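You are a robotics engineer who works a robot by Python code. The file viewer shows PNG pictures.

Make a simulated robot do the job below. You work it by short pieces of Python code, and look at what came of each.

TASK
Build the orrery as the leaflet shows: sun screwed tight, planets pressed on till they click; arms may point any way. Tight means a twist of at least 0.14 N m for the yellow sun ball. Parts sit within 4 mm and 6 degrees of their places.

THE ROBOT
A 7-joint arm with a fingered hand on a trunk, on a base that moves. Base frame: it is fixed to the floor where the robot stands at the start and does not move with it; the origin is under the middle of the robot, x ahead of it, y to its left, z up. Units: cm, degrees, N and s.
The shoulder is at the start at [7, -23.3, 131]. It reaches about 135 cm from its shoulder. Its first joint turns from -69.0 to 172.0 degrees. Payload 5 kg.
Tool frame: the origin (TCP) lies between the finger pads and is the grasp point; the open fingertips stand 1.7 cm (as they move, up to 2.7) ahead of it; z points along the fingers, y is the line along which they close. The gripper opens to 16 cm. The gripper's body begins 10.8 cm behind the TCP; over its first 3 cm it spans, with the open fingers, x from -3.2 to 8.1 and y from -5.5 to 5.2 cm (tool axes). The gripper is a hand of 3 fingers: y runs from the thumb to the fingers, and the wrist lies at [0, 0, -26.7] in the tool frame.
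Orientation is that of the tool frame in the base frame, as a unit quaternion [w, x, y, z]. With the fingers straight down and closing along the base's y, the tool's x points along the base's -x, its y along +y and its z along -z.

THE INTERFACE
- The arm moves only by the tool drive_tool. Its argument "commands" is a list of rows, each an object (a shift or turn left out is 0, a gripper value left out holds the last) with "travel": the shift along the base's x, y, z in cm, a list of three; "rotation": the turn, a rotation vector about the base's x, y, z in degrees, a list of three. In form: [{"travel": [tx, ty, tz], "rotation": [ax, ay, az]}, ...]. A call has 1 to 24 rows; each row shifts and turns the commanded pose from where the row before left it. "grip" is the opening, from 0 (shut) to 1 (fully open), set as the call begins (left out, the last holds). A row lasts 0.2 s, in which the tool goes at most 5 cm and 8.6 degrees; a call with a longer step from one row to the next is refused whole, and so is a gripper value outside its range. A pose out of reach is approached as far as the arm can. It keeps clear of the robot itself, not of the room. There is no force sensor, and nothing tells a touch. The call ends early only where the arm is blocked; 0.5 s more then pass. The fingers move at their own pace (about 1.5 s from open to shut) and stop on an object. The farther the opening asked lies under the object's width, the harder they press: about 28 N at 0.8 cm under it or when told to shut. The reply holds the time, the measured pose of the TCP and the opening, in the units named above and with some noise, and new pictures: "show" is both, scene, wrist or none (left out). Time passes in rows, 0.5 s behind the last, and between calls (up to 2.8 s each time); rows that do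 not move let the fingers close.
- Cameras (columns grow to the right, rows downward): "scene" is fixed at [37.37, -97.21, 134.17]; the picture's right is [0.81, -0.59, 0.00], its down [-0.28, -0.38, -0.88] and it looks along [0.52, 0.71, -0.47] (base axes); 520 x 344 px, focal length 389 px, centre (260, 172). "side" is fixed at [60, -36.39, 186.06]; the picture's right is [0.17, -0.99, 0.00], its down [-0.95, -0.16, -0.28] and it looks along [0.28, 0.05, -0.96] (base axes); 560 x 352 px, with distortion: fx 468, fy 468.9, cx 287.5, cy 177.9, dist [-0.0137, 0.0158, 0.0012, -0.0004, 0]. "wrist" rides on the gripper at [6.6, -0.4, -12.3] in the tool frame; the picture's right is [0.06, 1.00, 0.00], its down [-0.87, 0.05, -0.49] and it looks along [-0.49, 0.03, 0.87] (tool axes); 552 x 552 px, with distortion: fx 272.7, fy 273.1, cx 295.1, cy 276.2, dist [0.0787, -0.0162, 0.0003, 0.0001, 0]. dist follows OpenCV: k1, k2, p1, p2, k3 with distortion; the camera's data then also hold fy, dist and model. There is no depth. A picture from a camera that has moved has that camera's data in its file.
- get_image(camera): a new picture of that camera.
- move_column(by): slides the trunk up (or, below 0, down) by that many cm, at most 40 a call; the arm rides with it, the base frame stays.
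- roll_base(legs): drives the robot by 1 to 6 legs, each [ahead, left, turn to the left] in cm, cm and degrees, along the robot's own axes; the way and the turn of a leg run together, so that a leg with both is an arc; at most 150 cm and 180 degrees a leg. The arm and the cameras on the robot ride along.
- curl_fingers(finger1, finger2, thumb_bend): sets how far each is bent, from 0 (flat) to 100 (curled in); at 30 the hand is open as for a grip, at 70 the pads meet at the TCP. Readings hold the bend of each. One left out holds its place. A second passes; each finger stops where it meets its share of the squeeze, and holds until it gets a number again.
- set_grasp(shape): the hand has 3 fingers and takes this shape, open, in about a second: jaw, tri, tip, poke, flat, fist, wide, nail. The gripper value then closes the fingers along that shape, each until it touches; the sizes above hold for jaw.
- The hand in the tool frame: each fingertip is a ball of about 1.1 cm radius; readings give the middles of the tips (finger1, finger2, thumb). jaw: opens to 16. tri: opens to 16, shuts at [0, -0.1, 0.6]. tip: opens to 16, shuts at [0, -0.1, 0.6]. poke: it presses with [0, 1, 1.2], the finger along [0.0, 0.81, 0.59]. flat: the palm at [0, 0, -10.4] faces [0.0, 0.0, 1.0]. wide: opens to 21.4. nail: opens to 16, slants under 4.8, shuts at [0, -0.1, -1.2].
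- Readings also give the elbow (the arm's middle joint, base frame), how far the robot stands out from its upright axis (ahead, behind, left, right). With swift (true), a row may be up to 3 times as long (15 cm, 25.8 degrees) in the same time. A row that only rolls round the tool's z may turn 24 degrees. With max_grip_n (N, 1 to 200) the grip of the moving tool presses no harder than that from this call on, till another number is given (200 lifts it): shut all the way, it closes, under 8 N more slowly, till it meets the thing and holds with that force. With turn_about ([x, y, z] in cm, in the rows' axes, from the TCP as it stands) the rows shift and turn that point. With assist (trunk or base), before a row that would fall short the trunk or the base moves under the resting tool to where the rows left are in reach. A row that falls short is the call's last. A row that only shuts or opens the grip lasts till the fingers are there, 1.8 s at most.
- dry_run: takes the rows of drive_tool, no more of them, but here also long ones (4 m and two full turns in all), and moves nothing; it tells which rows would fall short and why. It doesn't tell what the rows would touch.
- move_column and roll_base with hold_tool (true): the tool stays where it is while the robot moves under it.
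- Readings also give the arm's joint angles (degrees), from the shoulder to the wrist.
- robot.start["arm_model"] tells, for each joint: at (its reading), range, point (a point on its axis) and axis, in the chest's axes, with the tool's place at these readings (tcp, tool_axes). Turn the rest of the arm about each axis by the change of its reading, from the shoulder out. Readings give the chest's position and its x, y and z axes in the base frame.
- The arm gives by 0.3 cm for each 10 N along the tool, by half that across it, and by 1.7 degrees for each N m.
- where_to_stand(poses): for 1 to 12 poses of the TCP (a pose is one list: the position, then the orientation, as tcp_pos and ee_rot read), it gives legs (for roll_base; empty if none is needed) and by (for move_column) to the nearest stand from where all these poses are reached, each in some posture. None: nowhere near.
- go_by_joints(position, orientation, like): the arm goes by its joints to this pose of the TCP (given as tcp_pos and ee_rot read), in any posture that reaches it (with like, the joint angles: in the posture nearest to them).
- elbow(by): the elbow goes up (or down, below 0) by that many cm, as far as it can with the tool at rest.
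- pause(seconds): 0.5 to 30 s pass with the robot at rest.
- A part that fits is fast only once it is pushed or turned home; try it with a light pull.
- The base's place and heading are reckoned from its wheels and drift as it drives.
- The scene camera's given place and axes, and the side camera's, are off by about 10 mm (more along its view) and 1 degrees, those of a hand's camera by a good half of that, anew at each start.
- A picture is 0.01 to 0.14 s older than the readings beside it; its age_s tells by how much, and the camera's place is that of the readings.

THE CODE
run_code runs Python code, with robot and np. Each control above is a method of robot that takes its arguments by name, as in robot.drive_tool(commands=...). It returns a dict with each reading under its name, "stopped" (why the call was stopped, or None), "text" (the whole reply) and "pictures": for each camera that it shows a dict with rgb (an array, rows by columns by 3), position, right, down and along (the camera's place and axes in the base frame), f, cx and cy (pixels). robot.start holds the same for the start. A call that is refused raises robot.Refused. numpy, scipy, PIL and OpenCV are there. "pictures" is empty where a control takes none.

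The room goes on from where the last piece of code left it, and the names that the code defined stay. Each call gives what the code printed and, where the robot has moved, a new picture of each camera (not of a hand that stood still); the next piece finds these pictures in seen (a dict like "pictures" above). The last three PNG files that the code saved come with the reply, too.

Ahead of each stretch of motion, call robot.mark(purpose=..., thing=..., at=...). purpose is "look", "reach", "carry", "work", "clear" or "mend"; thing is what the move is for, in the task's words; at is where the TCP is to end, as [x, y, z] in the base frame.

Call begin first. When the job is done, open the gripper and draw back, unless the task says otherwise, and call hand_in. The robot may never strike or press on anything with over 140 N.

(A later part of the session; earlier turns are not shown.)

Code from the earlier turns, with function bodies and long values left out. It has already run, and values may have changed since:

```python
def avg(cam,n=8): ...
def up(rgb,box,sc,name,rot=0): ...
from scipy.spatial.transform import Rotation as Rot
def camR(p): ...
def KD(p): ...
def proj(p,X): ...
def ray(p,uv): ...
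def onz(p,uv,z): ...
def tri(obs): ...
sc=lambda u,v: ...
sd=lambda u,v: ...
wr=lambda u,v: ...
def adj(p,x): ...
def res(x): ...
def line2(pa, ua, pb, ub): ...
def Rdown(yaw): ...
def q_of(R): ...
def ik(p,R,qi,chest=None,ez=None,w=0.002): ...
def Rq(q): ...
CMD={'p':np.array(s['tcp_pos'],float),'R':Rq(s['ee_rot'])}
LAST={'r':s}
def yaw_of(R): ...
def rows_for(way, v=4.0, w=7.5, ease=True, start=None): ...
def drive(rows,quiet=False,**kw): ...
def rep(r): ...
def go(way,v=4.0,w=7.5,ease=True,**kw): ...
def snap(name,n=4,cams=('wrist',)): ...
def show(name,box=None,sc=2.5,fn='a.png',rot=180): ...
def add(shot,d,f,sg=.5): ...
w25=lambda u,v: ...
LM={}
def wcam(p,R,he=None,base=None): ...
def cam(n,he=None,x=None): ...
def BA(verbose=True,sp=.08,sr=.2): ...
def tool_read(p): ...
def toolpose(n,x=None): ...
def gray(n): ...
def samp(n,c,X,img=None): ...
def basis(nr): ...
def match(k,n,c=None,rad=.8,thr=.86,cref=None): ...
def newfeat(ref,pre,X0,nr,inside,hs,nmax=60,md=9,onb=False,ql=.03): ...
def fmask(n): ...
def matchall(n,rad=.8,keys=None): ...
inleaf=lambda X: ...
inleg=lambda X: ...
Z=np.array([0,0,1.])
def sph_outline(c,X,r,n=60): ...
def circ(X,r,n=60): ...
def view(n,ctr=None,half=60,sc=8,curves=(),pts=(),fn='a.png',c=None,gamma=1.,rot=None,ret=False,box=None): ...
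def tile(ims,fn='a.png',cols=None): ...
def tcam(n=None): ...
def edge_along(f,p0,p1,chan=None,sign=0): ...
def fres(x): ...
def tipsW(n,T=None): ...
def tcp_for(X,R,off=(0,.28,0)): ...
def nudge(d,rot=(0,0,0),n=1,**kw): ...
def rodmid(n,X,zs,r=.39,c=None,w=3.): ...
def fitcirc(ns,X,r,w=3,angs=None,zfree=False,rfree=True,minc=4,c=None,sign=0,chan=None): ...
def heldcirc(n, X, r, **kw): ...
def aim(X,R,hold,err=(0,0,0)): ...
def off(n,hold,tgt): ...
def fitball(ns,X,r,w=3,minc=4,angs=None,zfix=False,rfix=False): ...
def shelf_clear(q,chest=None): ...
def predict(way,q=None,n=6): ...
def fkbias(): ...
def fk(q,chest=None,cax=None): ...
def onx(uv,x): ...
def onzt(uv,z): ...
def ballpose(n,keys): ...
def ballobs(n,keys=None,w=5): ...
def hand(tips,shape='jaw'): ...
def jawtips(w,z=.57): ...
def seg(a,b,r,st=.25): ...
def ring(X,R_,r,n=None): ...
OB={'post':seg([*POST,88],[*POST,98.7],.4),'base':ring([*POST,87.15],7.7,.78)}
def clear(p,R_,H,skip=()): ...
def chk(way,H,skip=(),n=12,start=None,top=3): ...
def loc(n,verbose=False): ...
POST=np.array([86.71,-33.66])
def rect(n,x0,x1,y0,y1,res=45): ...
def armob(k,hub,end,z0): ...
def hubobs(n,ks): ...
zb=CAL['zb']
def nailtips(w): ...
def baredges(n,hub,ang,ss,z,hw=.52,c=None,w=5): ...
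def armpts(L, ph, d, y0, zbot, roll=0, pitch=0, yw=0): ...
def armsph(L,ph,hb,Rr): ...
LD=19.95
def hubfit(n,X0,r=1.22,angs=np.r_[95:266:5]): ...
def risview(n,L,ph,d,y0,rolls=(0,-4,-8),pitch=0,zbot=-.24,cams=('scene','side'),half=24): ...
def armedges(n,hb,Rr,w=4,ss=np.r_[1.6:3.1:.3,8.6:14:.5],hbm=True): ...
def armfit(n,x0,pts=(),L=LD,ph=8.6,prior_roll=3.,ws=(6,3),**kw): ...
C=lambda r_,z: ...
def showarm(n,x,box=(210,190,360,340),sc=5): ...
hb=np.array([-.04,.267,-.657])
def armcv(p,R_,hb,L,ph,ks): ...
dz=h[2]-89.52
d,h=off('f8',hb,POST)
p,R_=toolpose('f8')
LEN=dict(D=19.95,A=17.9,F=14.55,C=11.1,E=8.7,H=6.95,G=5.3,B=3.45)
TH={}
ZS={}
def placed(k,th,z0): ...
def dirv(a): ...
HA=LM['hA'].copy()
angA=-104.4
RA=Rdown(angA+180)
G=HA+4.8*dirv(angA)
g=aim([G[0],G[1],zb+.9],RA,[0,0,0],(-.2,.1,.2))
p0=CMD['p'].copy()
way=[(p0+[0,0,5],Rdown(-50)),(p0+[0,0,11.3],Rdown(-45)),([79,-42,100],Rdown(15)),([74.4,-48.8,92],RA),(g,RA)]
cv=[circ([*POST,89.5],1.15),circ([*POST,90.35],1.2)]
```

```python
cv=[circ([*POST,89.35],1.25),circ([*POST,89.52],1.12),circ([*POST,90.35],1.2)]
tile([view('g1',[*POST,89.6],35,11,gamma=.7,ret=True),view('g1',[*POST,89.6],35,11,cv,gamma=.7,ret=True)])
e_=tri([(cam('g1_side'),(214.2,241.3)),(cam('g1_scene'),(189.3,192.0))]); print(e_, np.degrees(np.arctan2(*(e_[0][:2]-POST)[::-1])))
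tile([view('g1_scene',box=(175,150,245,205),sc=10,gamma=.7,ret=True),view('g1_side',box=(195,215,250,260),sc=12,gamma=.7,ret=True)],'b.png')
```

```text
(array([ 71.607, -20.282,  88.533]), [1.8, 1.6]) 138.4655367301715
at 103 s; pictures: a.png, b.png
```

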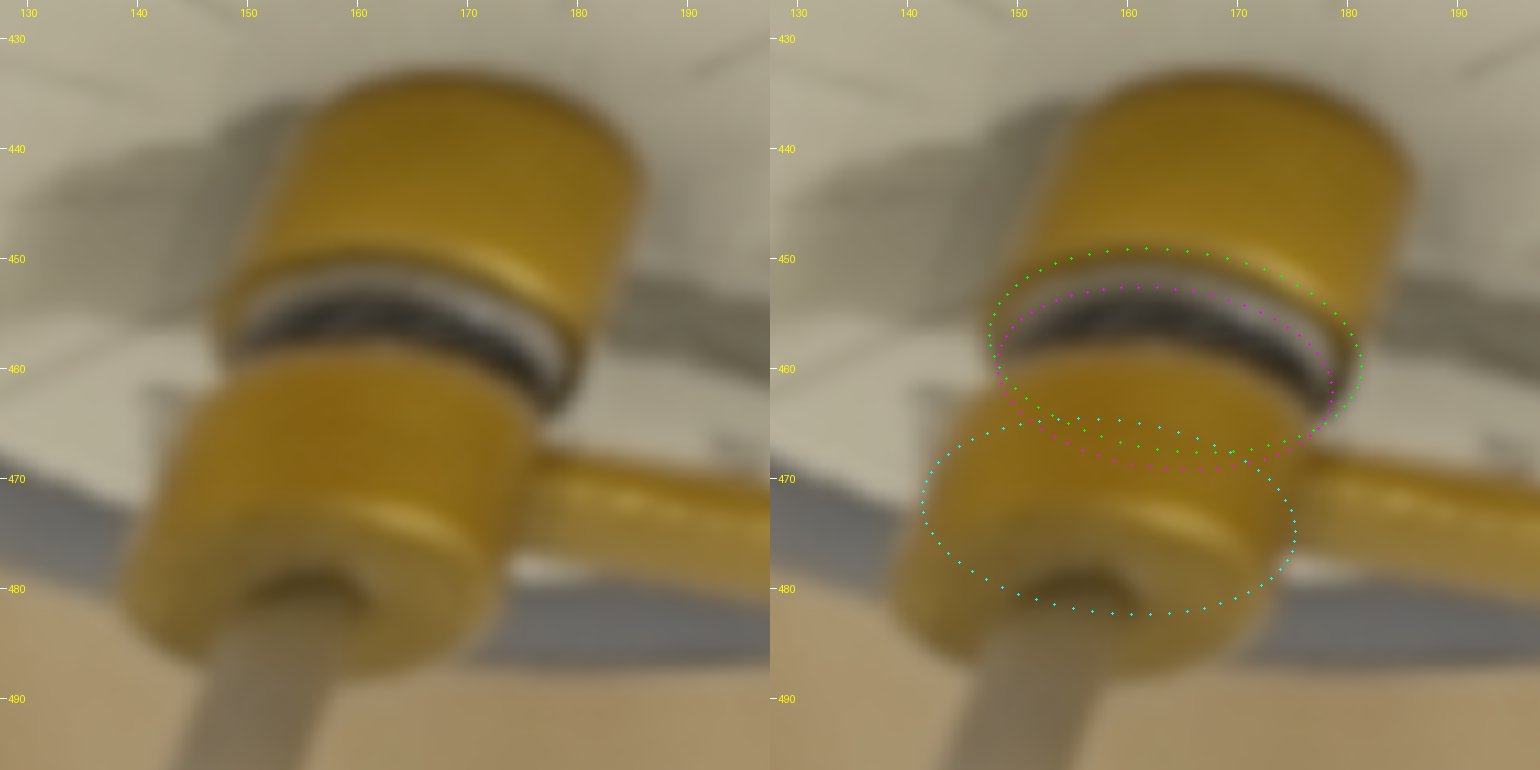

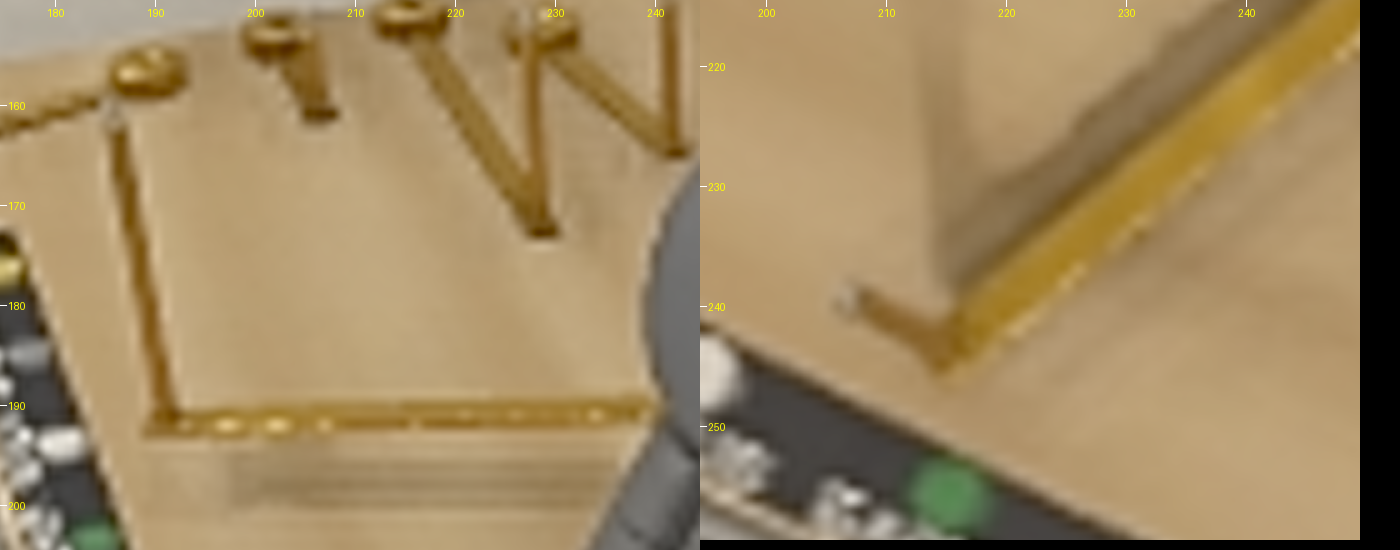

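```python
placed('D',138.5,89.3)
def barline(n,hub,ang,ss=np.r_[1.6:15:.5]):
    o=baredges(n,hub,ang,ss,zb+.2,hw=.49); o=o[np.abs(o[:,2]-np.median(o[:,2]))<.06]
    k=np.polyfit(o[:,0],o[:,1],1); m=np.cross(Z,dirv(ang)); return hub+k[1]*m, ang+np.degrees(k[0]), len(o), np.median(o[:,2])
H2,a2_,m_,w_=barline('g1',HA,angA); print(H2,a2_,m_,w_)
def barpick(n,H2,ang,d_,force=8):
    p,R_=toolpose(n); err=p-CMD['p']; R=Rdown(ang+180); G=H2+d_*dirv(ang)
    g=aim([G[0],G[1],86.14],R,[0,-.14,0],err); g[2]=86.14-.2-max(err[2],.15)
    rows=rows_for([(g+[0,0,.8],R)],v=1.6)+[{'travel':[0,0,-.5]},{'travel':[0,0,-.3]}]
    r=drive(rows); snap(n+'d',3); r=nudge([0,0,0],n=6,grip=0,max_grip_n=force); snap(n+'c',3)
    print(toolpose(n+'d')[0],toolpose(n+'c')[0])
barpick('g1',H2,a2_,4.8)
tile([view(n,box=(130,130,400,400),sc=2.8,gamma=.6,ret=True) for n in('g1d','g1c')])
```

```text
[ 75.333 -44.105  87.218] -105.1496255646999 27 0.9709962474684619
t 104.5 cmd [ 74.09 -48.83  85.79] tcp [73.97, -48.82, 86.05] err [-0.12  0.01  0.26] rot err [ 0.07 -0.09  0.36] yaw 75.2 grip 2.36 nail
   q [106.7, 56.9, -125.5, 98.8, -67.5, 5.4, -34.9] tips [[1.49, 2.24, -1.19], [-1.52, 2.22, -1.18], [0.0, -2.29, -1.27]] bend [70.0, 70.0, 55.0] chest [0.57, -0.65, 130.93]
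t 106.1 cmd [ 74.09 -48.83  85.79] tcp [73.98, -48.8, 86.04] err [-0.11  0.03  0.25] rot err [ 0.23 -0.11  0.36] yaw 75.2 grip 0.36 nail
   q [106.7, 56.9, -125.5, 98.7, -67.4, 5.5, -35.0] tips [[1.34, 1.15, -1.23], [-1.46, 1.08, -1.25], [0.09, -1.49, -1.25]] bend [74.0, 74.0, 60.0] chest [0.45, -0.68, 130.87]
[ 73.969 -48.711  86.118] [ 73.976 -48.682  86.113]
at 106 s; pictures: scene, wrist, side, a.png
```

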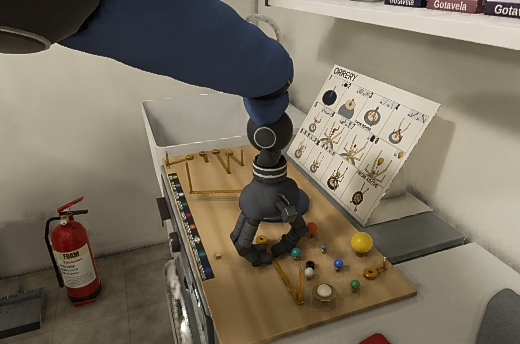

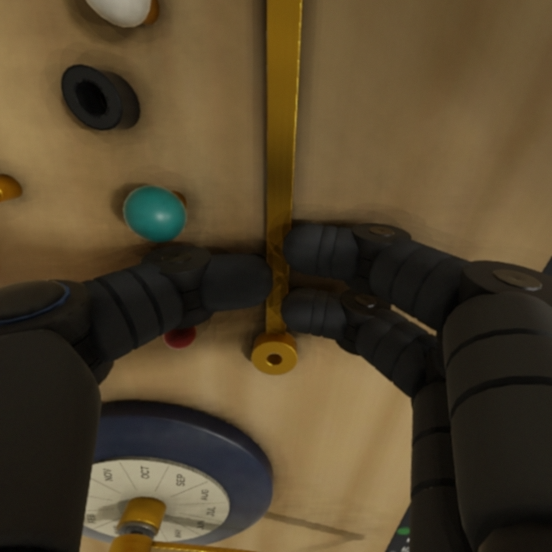

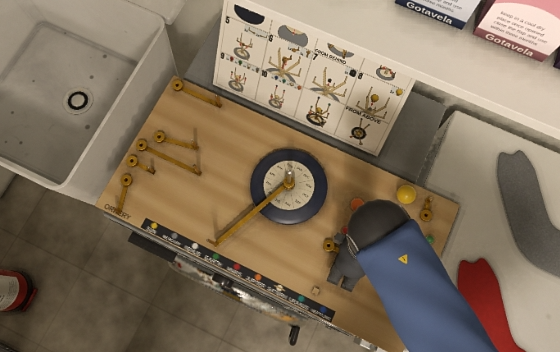

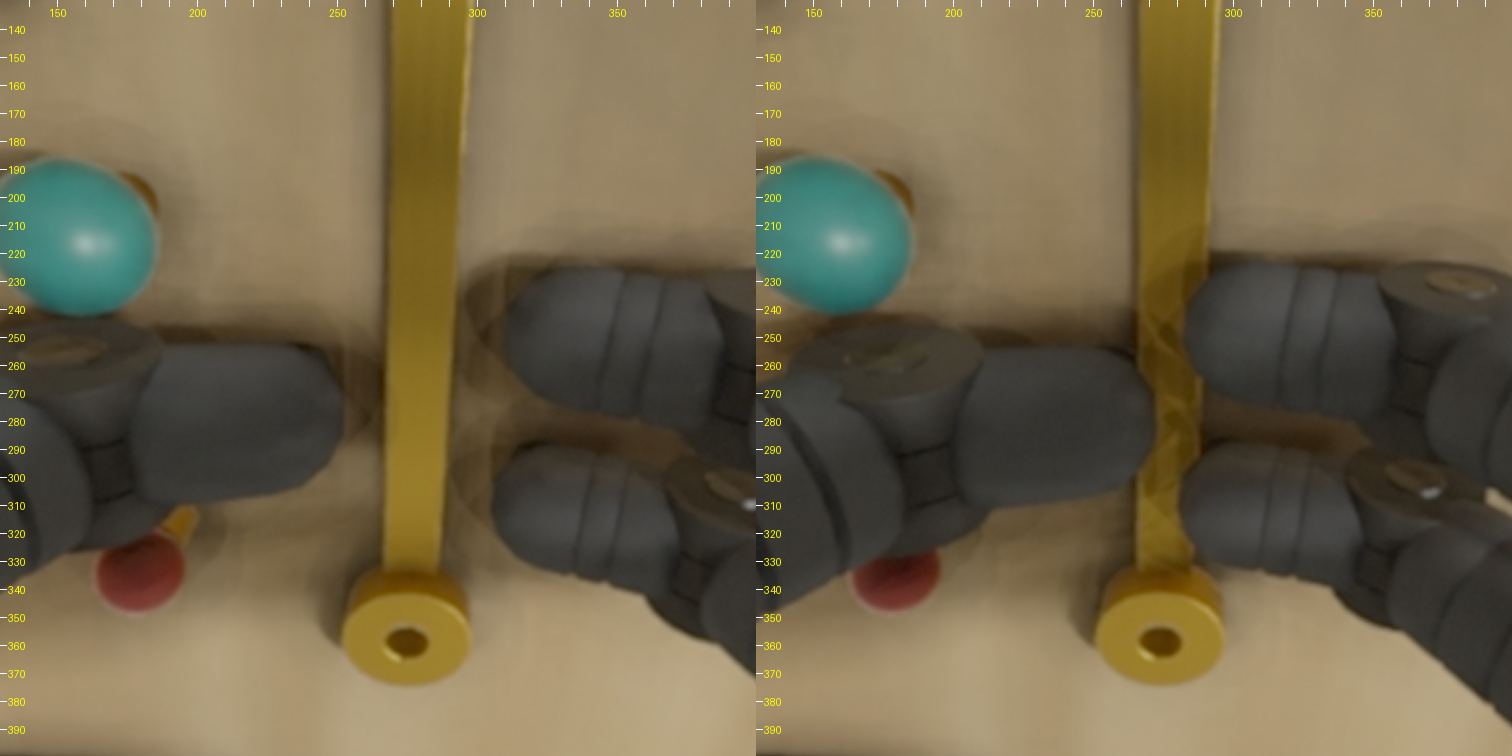

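```python
robot.mark(purpose='carry',thing='Uranus arm',at=[82,-33,97.9])
r=drive([{'travel':[0,0,z]} for z in(.2,.3,.5,.8,1.0)])
snap('g2',4,('wrist','scene'))
for n in('g1c','g2'): print(n,heldcirc(n,[-4.8,-.14,-1.08],.41,w=5,minc=2,sign=1,chan=[1,1,0]))
for k in('armA','risA'): OB.pop(k,None)
hb,Rr=armpts(17.9,7.8,4.75,-.16,-.24)
H=np.r_[hand(LAST['r']['fingertips'],'nail'),armsph(17.9,7.8,hb,Rr)]
R=Rdown(-8); g=aim([*POST,100.0],R,hb,(-.2,.05,.1))
way=[(CMD['p']+[0,0.5,4],Rdown(72)),([75.5,-44,99.5],Rdown(45)),([79,-36,100.2],Rdown(10)),(g,R)]
chk(way,H)
tile(risview('g2',17.9,7.8,4.75,-.16,cams=('scene',))+[view('g2',box=(180,200,380,400),sc=3.6,gamma=.6,ret=True)])
```

```text
t 107.7 cmd [ 74.09 -48.83  88.59] tcp [73.91, -48.75, 88.74] err [-0.18  0.08  0.15] rot err [ 0.23 -0.11  0.36] yaw 75.2 grip 0.28 nail
   q [108.5, 57.5, -124.6, 99.6, -69.8, 6.3, -34.8] tips [[1.34, 1.15, -1.23], [-1.46, 1.08, -1.25], [0.09, -1.49, -1.25]] bend [74.0, 74.0, 60.0] chest [0.5, -0.72, 130.87]
g1c (array([-4.911, -0.135, -1.08 ]), np.float64(0.38131046067759), np.float64(0.005999473385535581), 60)
g2 (array([-4.906, -0.131, -1.08 ]), np.float64(0.38072470039535883), np.float64(0.0066675170567356), 60)
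 -> [ 74.1 -48.3  92.6] [('sat', 1.53), ('ura', 1.85), ('mars', 2.47)]
 -> [ 75.5 -44.   99.5] [('sat', 5.37), ('ura', 5.58), ('mars', 5.68)]
 -> [ 79.  -36.  100.2] [('post', 2.54), ('armD', 10.3), ('mars', 11.59)]
 -> [ 82.2 -32.9  99.7] [('post', 0.5), ('armD', 9.45), ('risD', 10.57)]
at 108 s; pictures: scene, wrist, side, a.png
```

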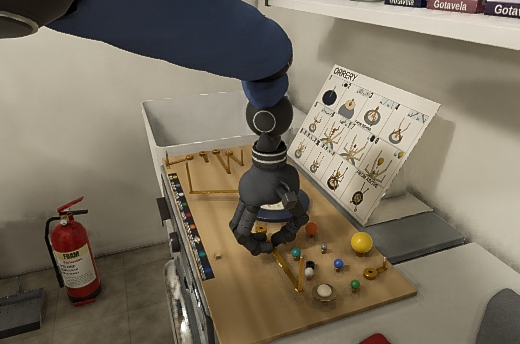

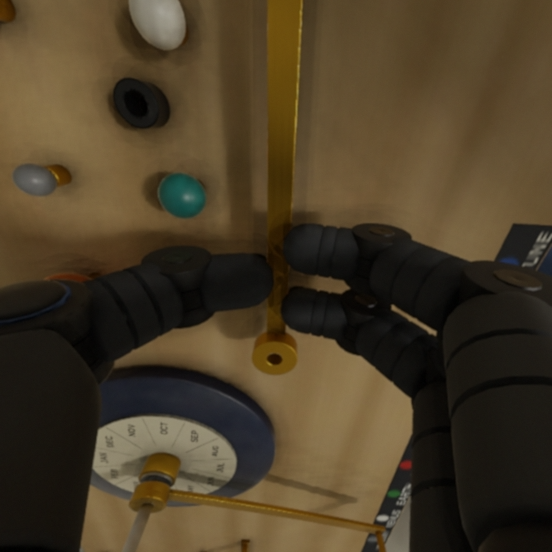

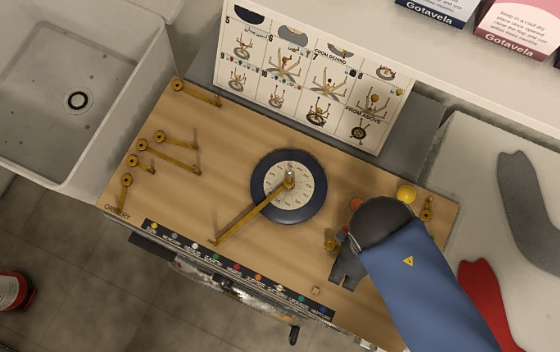

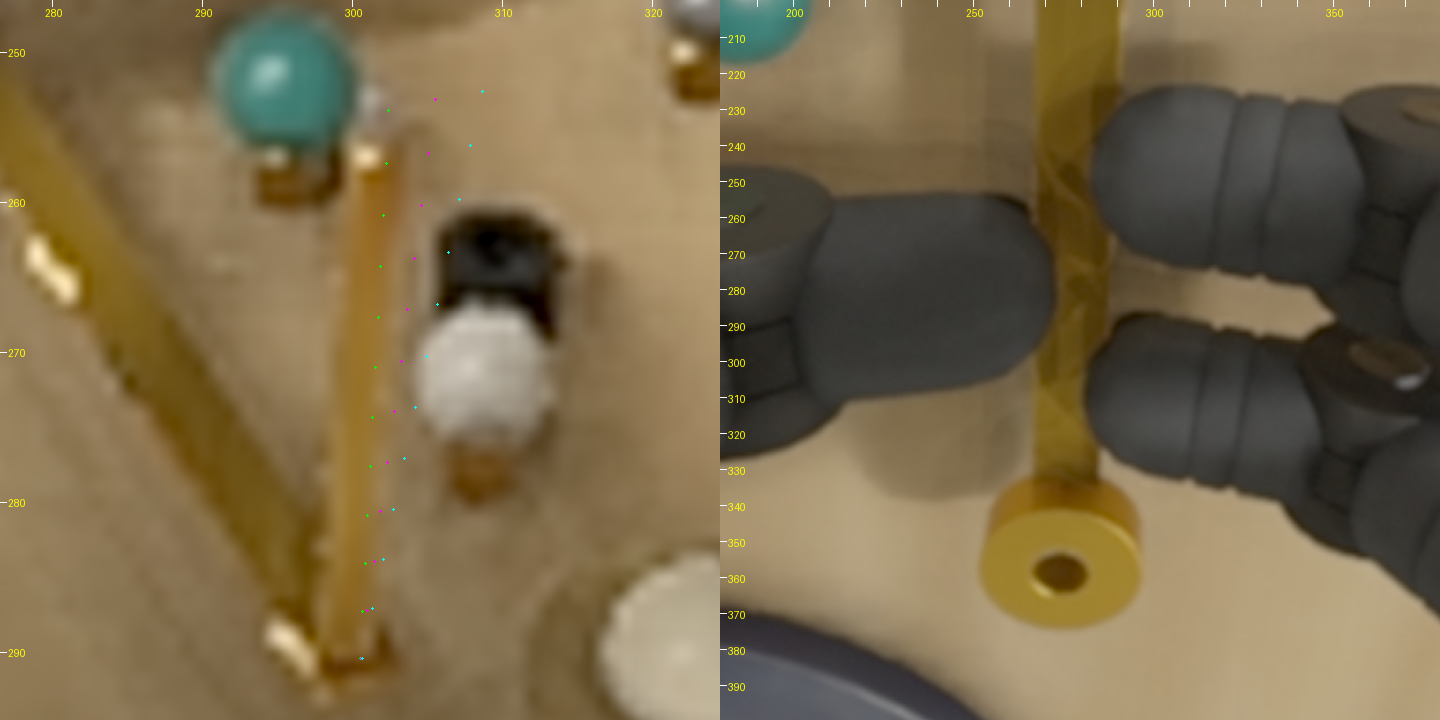

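```python
hb=np.array([-4.89,-.13,-.26]); g=aim([*POST,99.9],R,hb,(-.15,.05,.1))
way[-1]=(g,R); way[-2]=([79,-36,100.3],Rdown(10))
r=go(way,v=2.4,w=7)
snap('g3',4,('wrist','scene','side')); loc('g3')
Y,r1,_,_=heldcirc('g3',hb-[0,0,.84],.41,w=4,minc=2,sign=1,chan=[1,1,0]); print(Y,r1)
d,h=off('g3',hb,POST)
tile(risview('g3',17.9,7.8,4.89,-.13)+[view('g3',h-[0,0,1],36,10,[circ(h+[0,0,.84],1.2),circ(h+[0,0,.84],.41,20)],gamma=.6,ret=True),view('g3_scene',h,15,24,[circ(h+[0,0,.84],1.2),circ(h,1.2),circ([*POST,99],.16,20)],gamma=.6,ret=True)],cols=2)
```

```text
t 111.2 cmd [ 82.04 -32.9   99.54] tcp [81.92, -32.93, 99.53] err [-0.12 -0.03 -0.01] rot err [-0.13 -0.22  0.32] yaw -7.7 grip 0.28 nail
   q [111.5, 42.2, -118.1, 95.0, -75.4, 13.9, 58.5] tips [[1.34, 1.15, -1.23], [-1.46, 1.08, -1.25], [-0.13, -1.3, -1.32]] bend [74.0, 74.0, 60.0] chest [0.47, -0.5, 130.78]
g3 feats 81 3 tool [ 81.82 -32.82  99.6 ] -cmd [-0.22  0.09  0.06] rot-cmd [-0.14 -0.22  0.27]
[-4.888 -0.145 -1.1  ] 0.37389216475911435
held point [ 86.645 -33.601  99.876] to go [ 0.065 -0.059] tilt [-0.23  0.14]
at 111 s; pictures: scene, wrist, side, a.png
```

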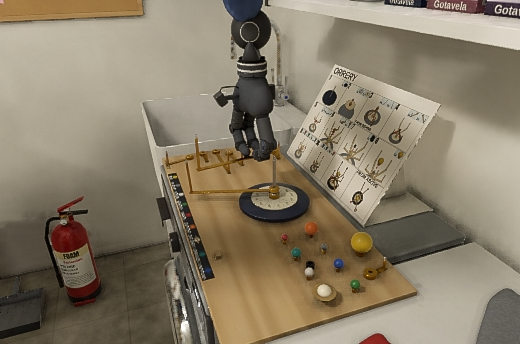

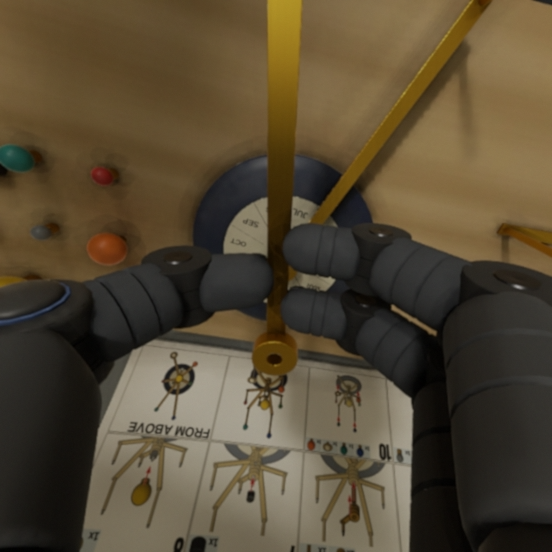

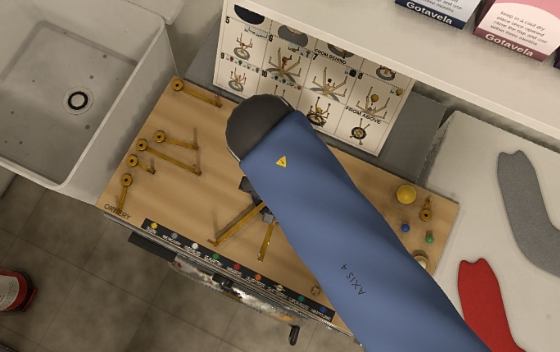

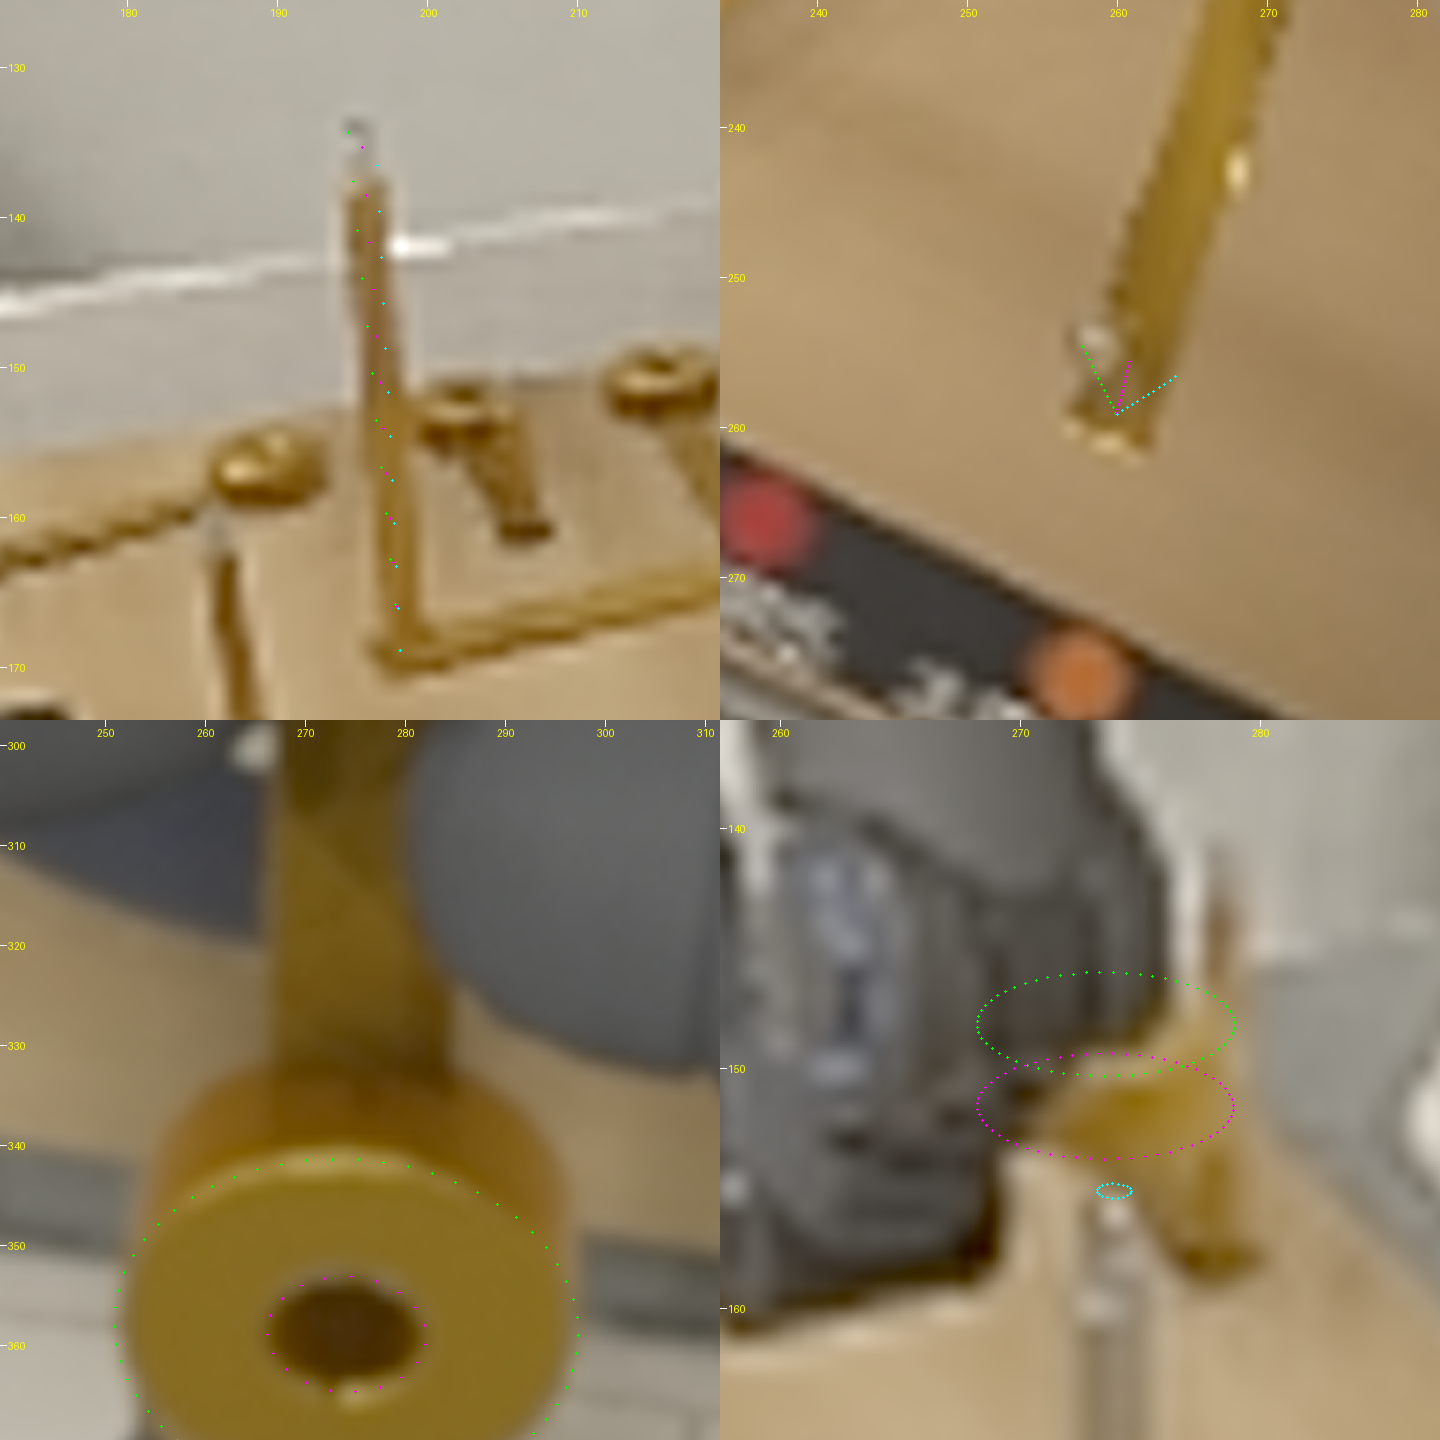

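```python
r=drive([{'travel':[d[0]-.06,d[1],-.5]}]+[{'travel':[0,0,-z]} for z in(.5,.4,.25)])
snap('g4',4,('wrist',)); loc('g4'); d,h=off('g4',hb,POST)
view('g4',h+[0,0,.84],30,14,[circ(h+[0,0,.84],1.2),circ(h+[0,0,.84],.41,20),circ([*POST,99],.16,20)],gamma=.6)
```

```text
t 112.2 cmd [ 82.04 -32.96  97.89] tcp [81.91, -32.94, 97.97] err [-0.13  0.02  0.08] rot err [-0.01 -0.11 -0.02] yaw -8.0 grip 0.28 nail
   q [110.6, 42.0, -119.0, 94.9, -74.0, 13.4, 59.1] tips [[1.34, 1.15, -1.23], [-1.46, 1.08, -1.25], [-0.13, -1.3, -1.32]] bend [74.0, 74.0, 60.0] chest [0.67, -0.55, 131.06]
g4 feats 81 3 tool [ 81.89 -32.89  98.01] -cmd [-0.15  0.07  0.12] rot-cmd [-0.05 -0.24 -0.13]
held point [ 86.711 -33.713  98.288] to go [-0.001  0.053] tilt [-0.24  0.05]
at 112 s; pictures: scene, wrist, side, a.png
```

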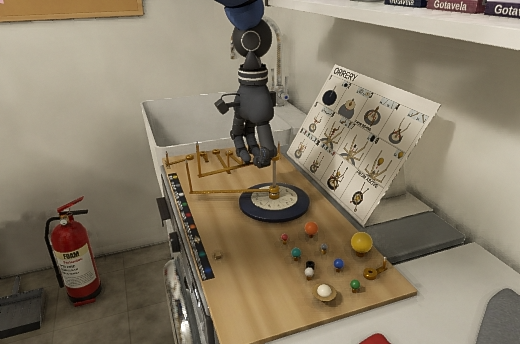

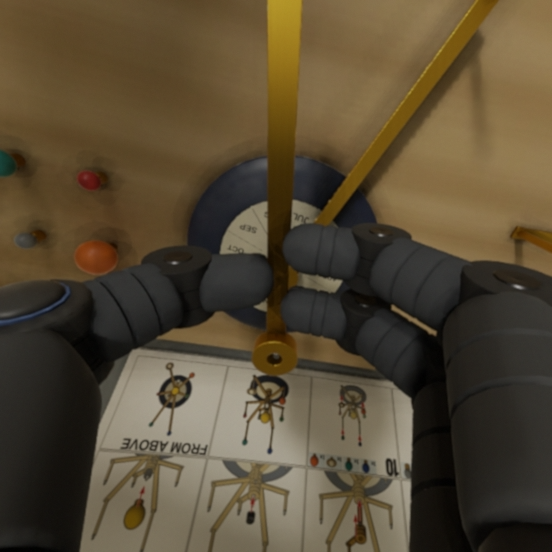

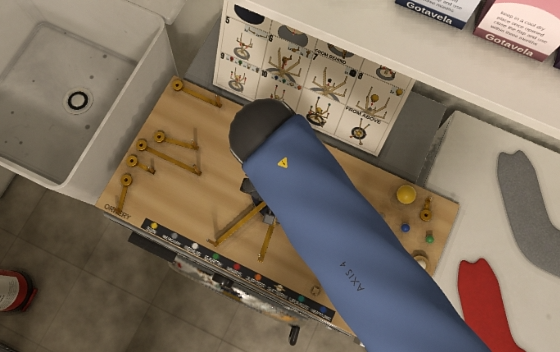

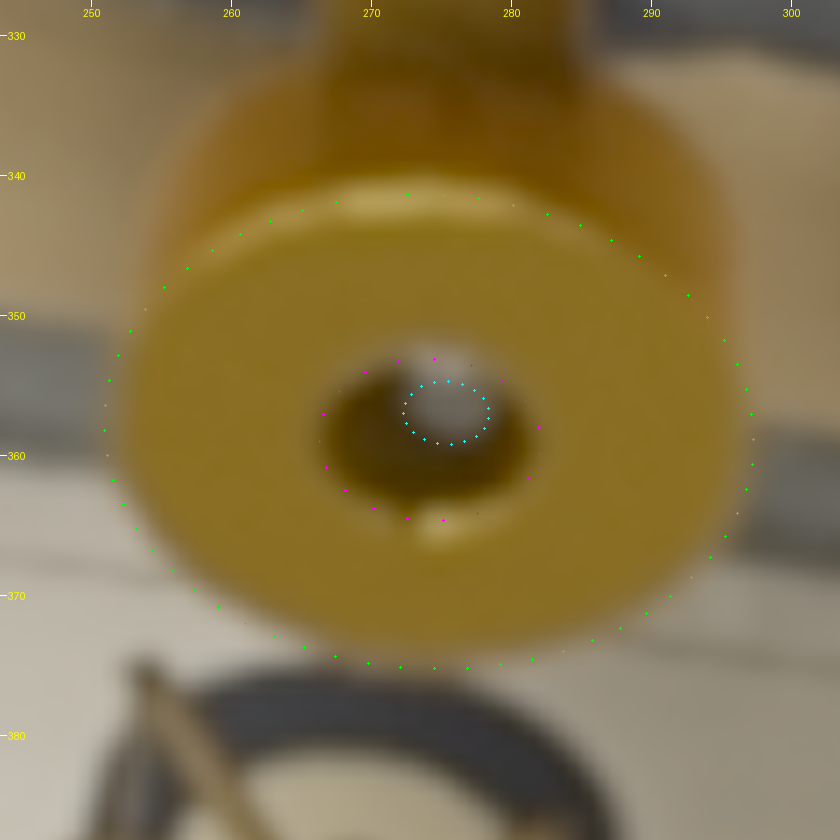

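```python
r=drive([{'travel':[-.02,.07,-.1]}]+[{'travel':[0,0,-z]} for z in(.15,.2,.25)])
snap('g5',4,('wrist','scene')); loc('g5'); d,h=off('g5',hb,POST)
x,e,m=armfit('g5',[*hb,0,0,0],L=17.9); print(x,e,armfit('g4',[*hb,0,0,0],L=17.9)[0])
tile([view('g5',h+[0,0,.84],30,12,[circ(h+[0,0,.84],1.2),circ(h+[0,0,.84],.41,20),circ([*POST,99],.16,20)],gamma=.6,ret=True)]+risview('g5',17.9,7.8,4.89,-.13,cams=('scene',)))
```

```text
t 113.3 cmd [ 82.02 -32.89  97.19] tcp [81.77, -32.8, 97.23] err [-0.25  0.09  0.04] rot err [-0.02 -0.23 -0.02] yaw -8.0 grip 0.28 nail
   q [110.1, 42.0, -118.9, 95.0, -73.6, 12.8, 59.3] tips [[1.34, 1.15, -1.23], [-1.46, 1.08, -1.25], [0.01, -1.53, -1.28]] bend [74.0, 74.0, 60.0] chest [0.67, -0.55, 131.06]
g5 feats 80 3 tool [ 81.84 -32.79  97.34] -cmd [-0.18  0.1   0.15] rot-cmd [-0.07 -0.36 -0.13]
held point [ 86.664 -33.61   97.634] to go [ 0.046 -0.05 ] tilt [-0.36  0.07]
[-4.932 -0.155 -0.566  1.829 -5.089  0.259] 0.8585186596112238 [-4.904 -0.126 -0.239 -0.49  -0.423  0.022]
at 113 s; pictures: scene, wrist, side, a.png
```

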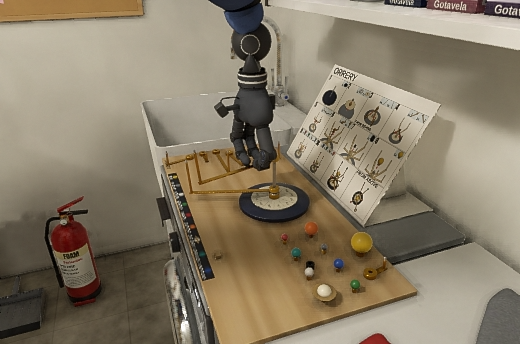

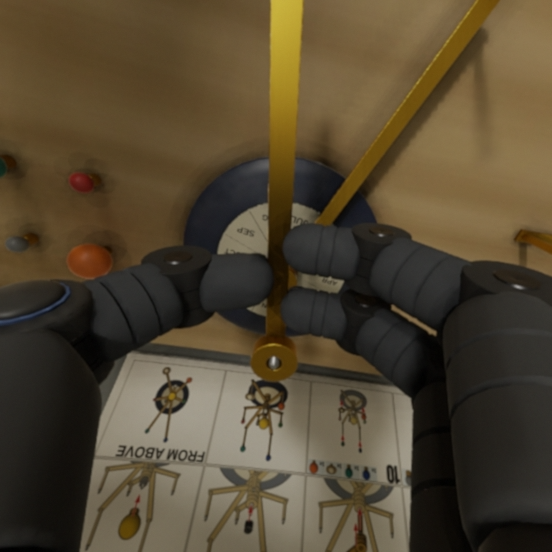

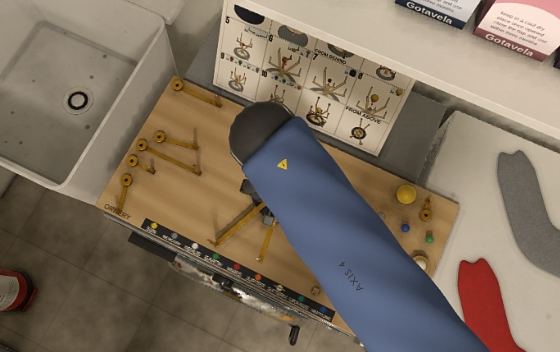

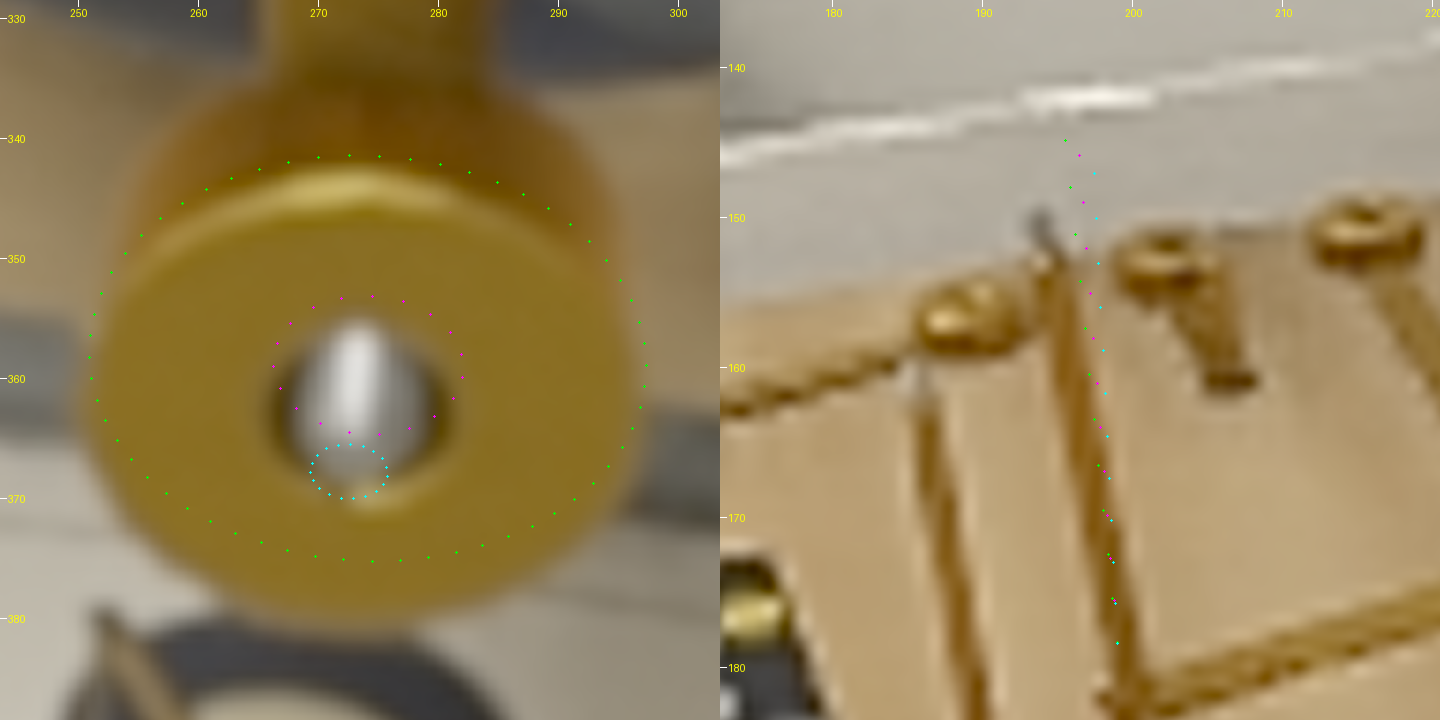

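```python
def tohub(name,th,lower,pitch=-15.3,err=(-.28,.06,.16),L=18):
    HB=np.array([*POST,97.94])-.085*dirv(th); Rg=Rdown(th-180)*Rot.from_euler('y',pitch,degrees=True)
    g=aim(HB+Rg.apply([0,0,-.55]),Rg,[0,.28,-1.2],err)
    if lower>0: drive([{'travel':[0,0,-lower/2]}]*2,quiet=True)
    r=drive([{'travel':[0,0,0]}]*2+rows_for([(g,Rg)],v=1.6,w=4),grip=3.7/16)
    snap(name,4,('wrist','scene')); loc(name)
    p,R_=toolpose(name); hb0=R_.inv().apply(HB-p)
    x,e,m=armfit(name,[*hb0,0,0,0],ss=np.r_[1.6:min(12,L-1):.5],hbm=False); print(hb0,x,e,m,p+R_.apply(x[:3]))
    tile([showarm(name,x),view(name+'_scene',box=(180,110,320,215),sc=6,gamma=.6,ret=True)])
    return x
robot.mark(purpose='reach',thing='Uranus arm hub',at=[86.7,-33.9,97.3])
x=tohub('g6',172,.55)
```

```text
t 117.1 cmd [ 87.21 -34.03  97.15] tcp [86.99, -34.0, 97.2] err [-0.22  0.03  0.05] rot err [-0.04  0.21 -0.22] yaw -8.2 grip 3.63 nail
   q [110.5, 44.4, -119.5, 98.5, -65.9, -1.5, 61.0] tips [[1.45, 2.78, -1.15], [-1.46, 2.85, -1.2], [0.04, -3.11, -1.31]] bend [66.0, 66.0, 51.0] chest [0.65, -0.54, 130.73]
g6 feats 87 1 tool [ 87.02 -33.96  97.27] -cmd [-0.18  0.07  0.11] rot-cmd [-0.13  0.08 -0.27]
[ 0.079  0.255 -0.721] [ 0.218  0.277 -0.458  0.723  4.663 -0.629] 0.7719743037931215 70 [ 86.734 -33.641  97.65 ]
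at 117 s; pictures: scene, wrist, side, a.png
```

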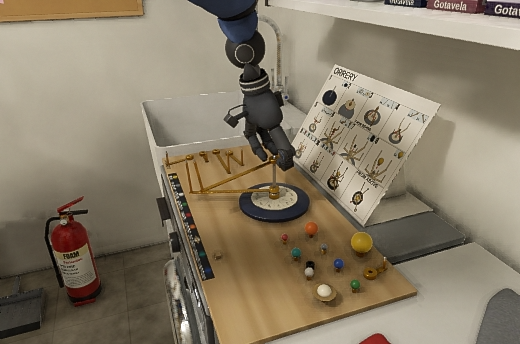

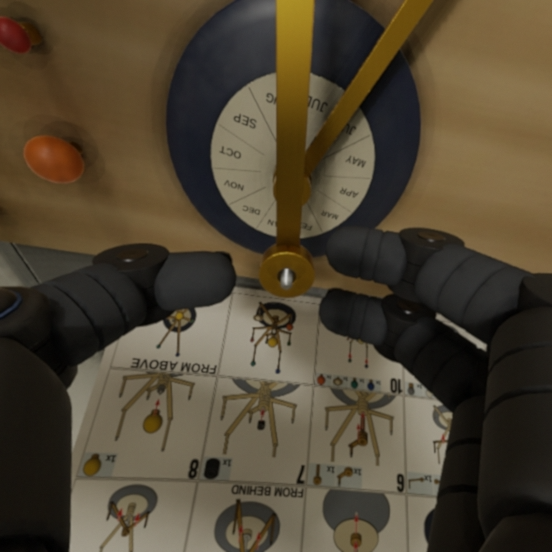

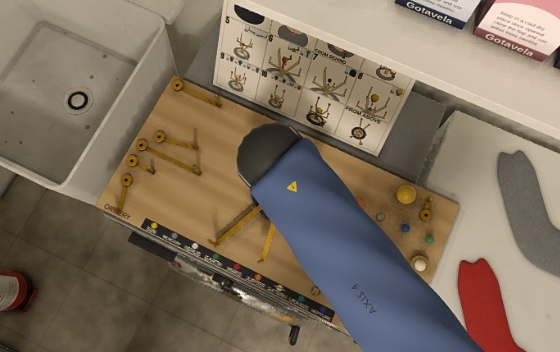

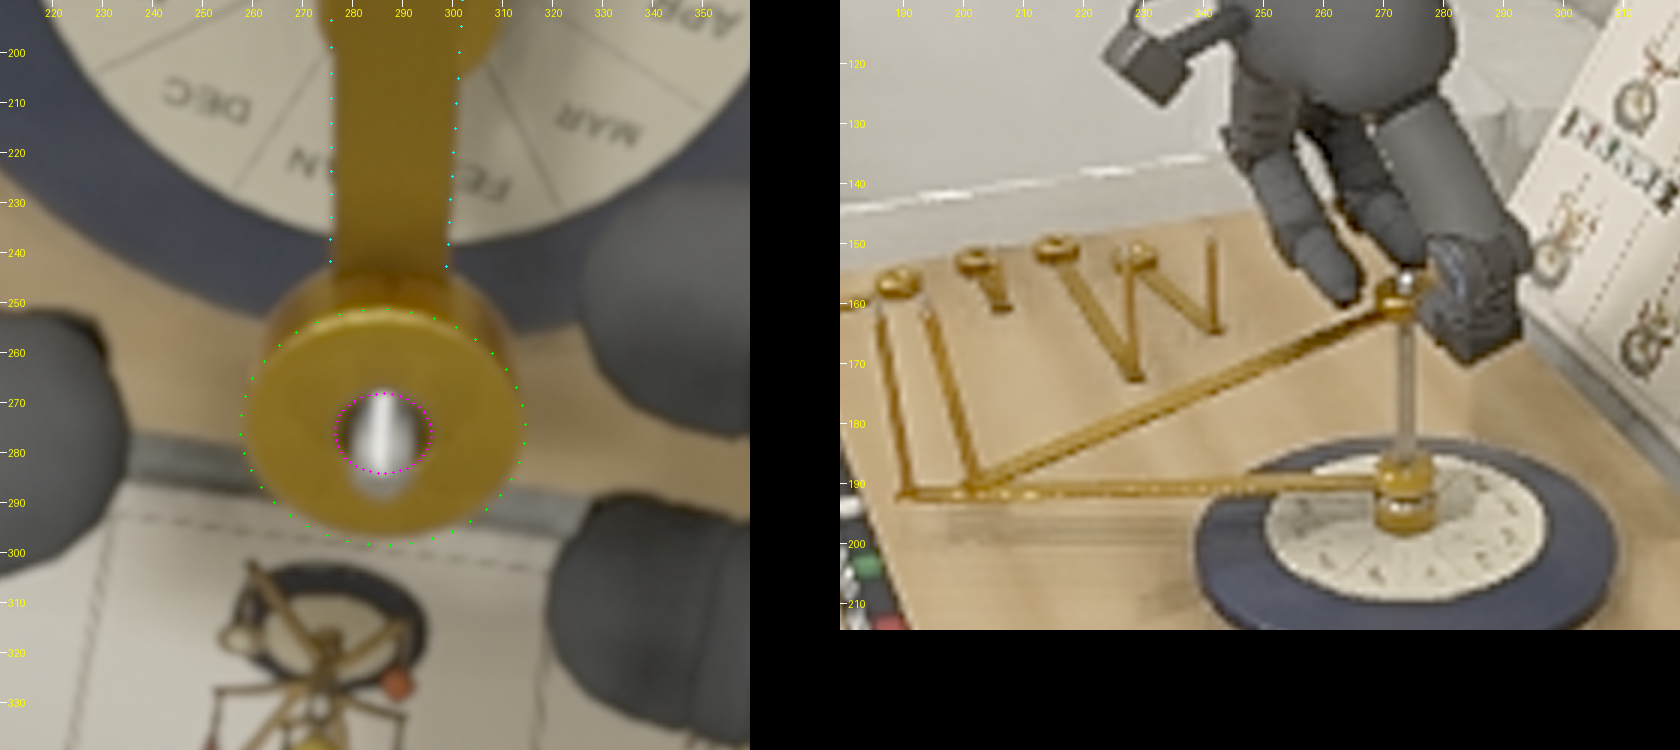

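```python
rect('g6',8,42,18,29.5,42).save('b.png')
def griphub(n,x,hgt=.6,force=12):
    p,R_=toolpose(n); Ra=R_*Rot.from_euler('xyz',x[3:],degrees=True); HB=p+R_.apply(x[:3]); err=p-CMD['p']
    g=aim(HB+Ra.apply([0,0,-hgt]),R_,[0,.28,-1.2],err); print('shift',g-CMD['p'])
    go([(g,CMD['R'])],quiet=True)
    nudge([0,0,0],n=6,grip=0,max_grip_n=force)
    snap(n+'c',4,('wrist','scene')); loc(n+'c')
    p,R_=toolpose(n+'c'); hb=R_.inv().apply(HB-p); print('hub in tool',hb); return HB,hb
def levelhub(n,th,HB,hb,p0,p1,down,L,ph,name):
    p,R_=toolpose(n); err=p-CMD['p']; way=[]
    for a in(.33,.66,1):
        Ri=Rdown(th-180)*Rot.from_euler('y',p0+a*(p1-p0),degrees=True); T=HB+a*(np.array([*POST,HB[2]])-HB)
        way.append((aim(T,Ri,hb,err+a*np.array([.04,0,0])),Ri))
    r=drive(rows_for(way,w=3,ease=False)+[{'travel':[0,0,-z]} for z in down])
    snap(name,4,('wrist','scene')); loc(name); d,h=off(name,hb,POST); p,R_=toolpose(name)
    tile([showarm(name,np.r_[hb,0,-p1,0]),view(name+'_scene',box=(180,110,320,215),sc=6,curves=armcv(p,R_,hb,L,ph,(p1,p1+2,p1+4)),gamma=.6,ret=True)])
    return d,h
HB,hb=griphub('g6',x)
robot.mark(purpose='carry',thing='Uranus arm',at=[86.6,-33.9,89.8])
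d,h=levelhub('g6c',171.4,HB,hb,-15.3,-.5,(.25,.35,.5),17.9,7.8,'g7')
```

```text
shift [-0.123  0.022 -0.183]
t 120.3 cmd [ 87.08 -34.01  96.97] tcp [86.97, -33.82, 97.02] err [-0.11  0.19  0.05] rot err [-0.05  0.1  -0.22] yaw -8.2 grip 1.33 nail
   q [110.3, 44.5, -119.5, 98.7, -65.8, -1.8, 61.1] tips [[1.51, 1.58, -1.19], [-1.49, 1.58, -1.2], [0.05, -1.88, -1.37]] bend [72.0, 72.0, 57.0] chest [0.66, -0.52, 130.73]
g6c feats 79 1 tool [ 86.89 -33.9   97.04] -cmd [-0.19  0.11  0.07] rot-cmd [-0.14  0.01 -0.29]
hub in tool [ 0.029  0.235 -0.64 ]
t 122.3 cmd [ 86.86 -34.    95.84] tcp [86.73, -33.88, 95.86] err [-0.13  0.12  0.02] rot err [-0.07  0.05  0.11] yaw -8.5 grip 1.13 nail
   q [108.0, 39.1, -119.3, 86.4, -72.9, 14.2, 54.5] tips [[1.49, 1.59, -1.17], [-1.51, 1.54, -1.33], [0.03, -1.82, -1.28]] bend [72.0, 73.0, 58.0] chest [0.64, -0.6, 130.76]
g7 feats 72 2 tool [ 86.71 -33.96  95.98] -cmd [-0.15  0.05  0.14] rot-cmd [ 0.02 -0.09  0.1 ]
held point [ 86.709 -33.722  96.622] to go [0.001 0.062] tilt [-0.58  0.06]
at 122 s; pictures: scene, wrist, side, b.png, a.png
```

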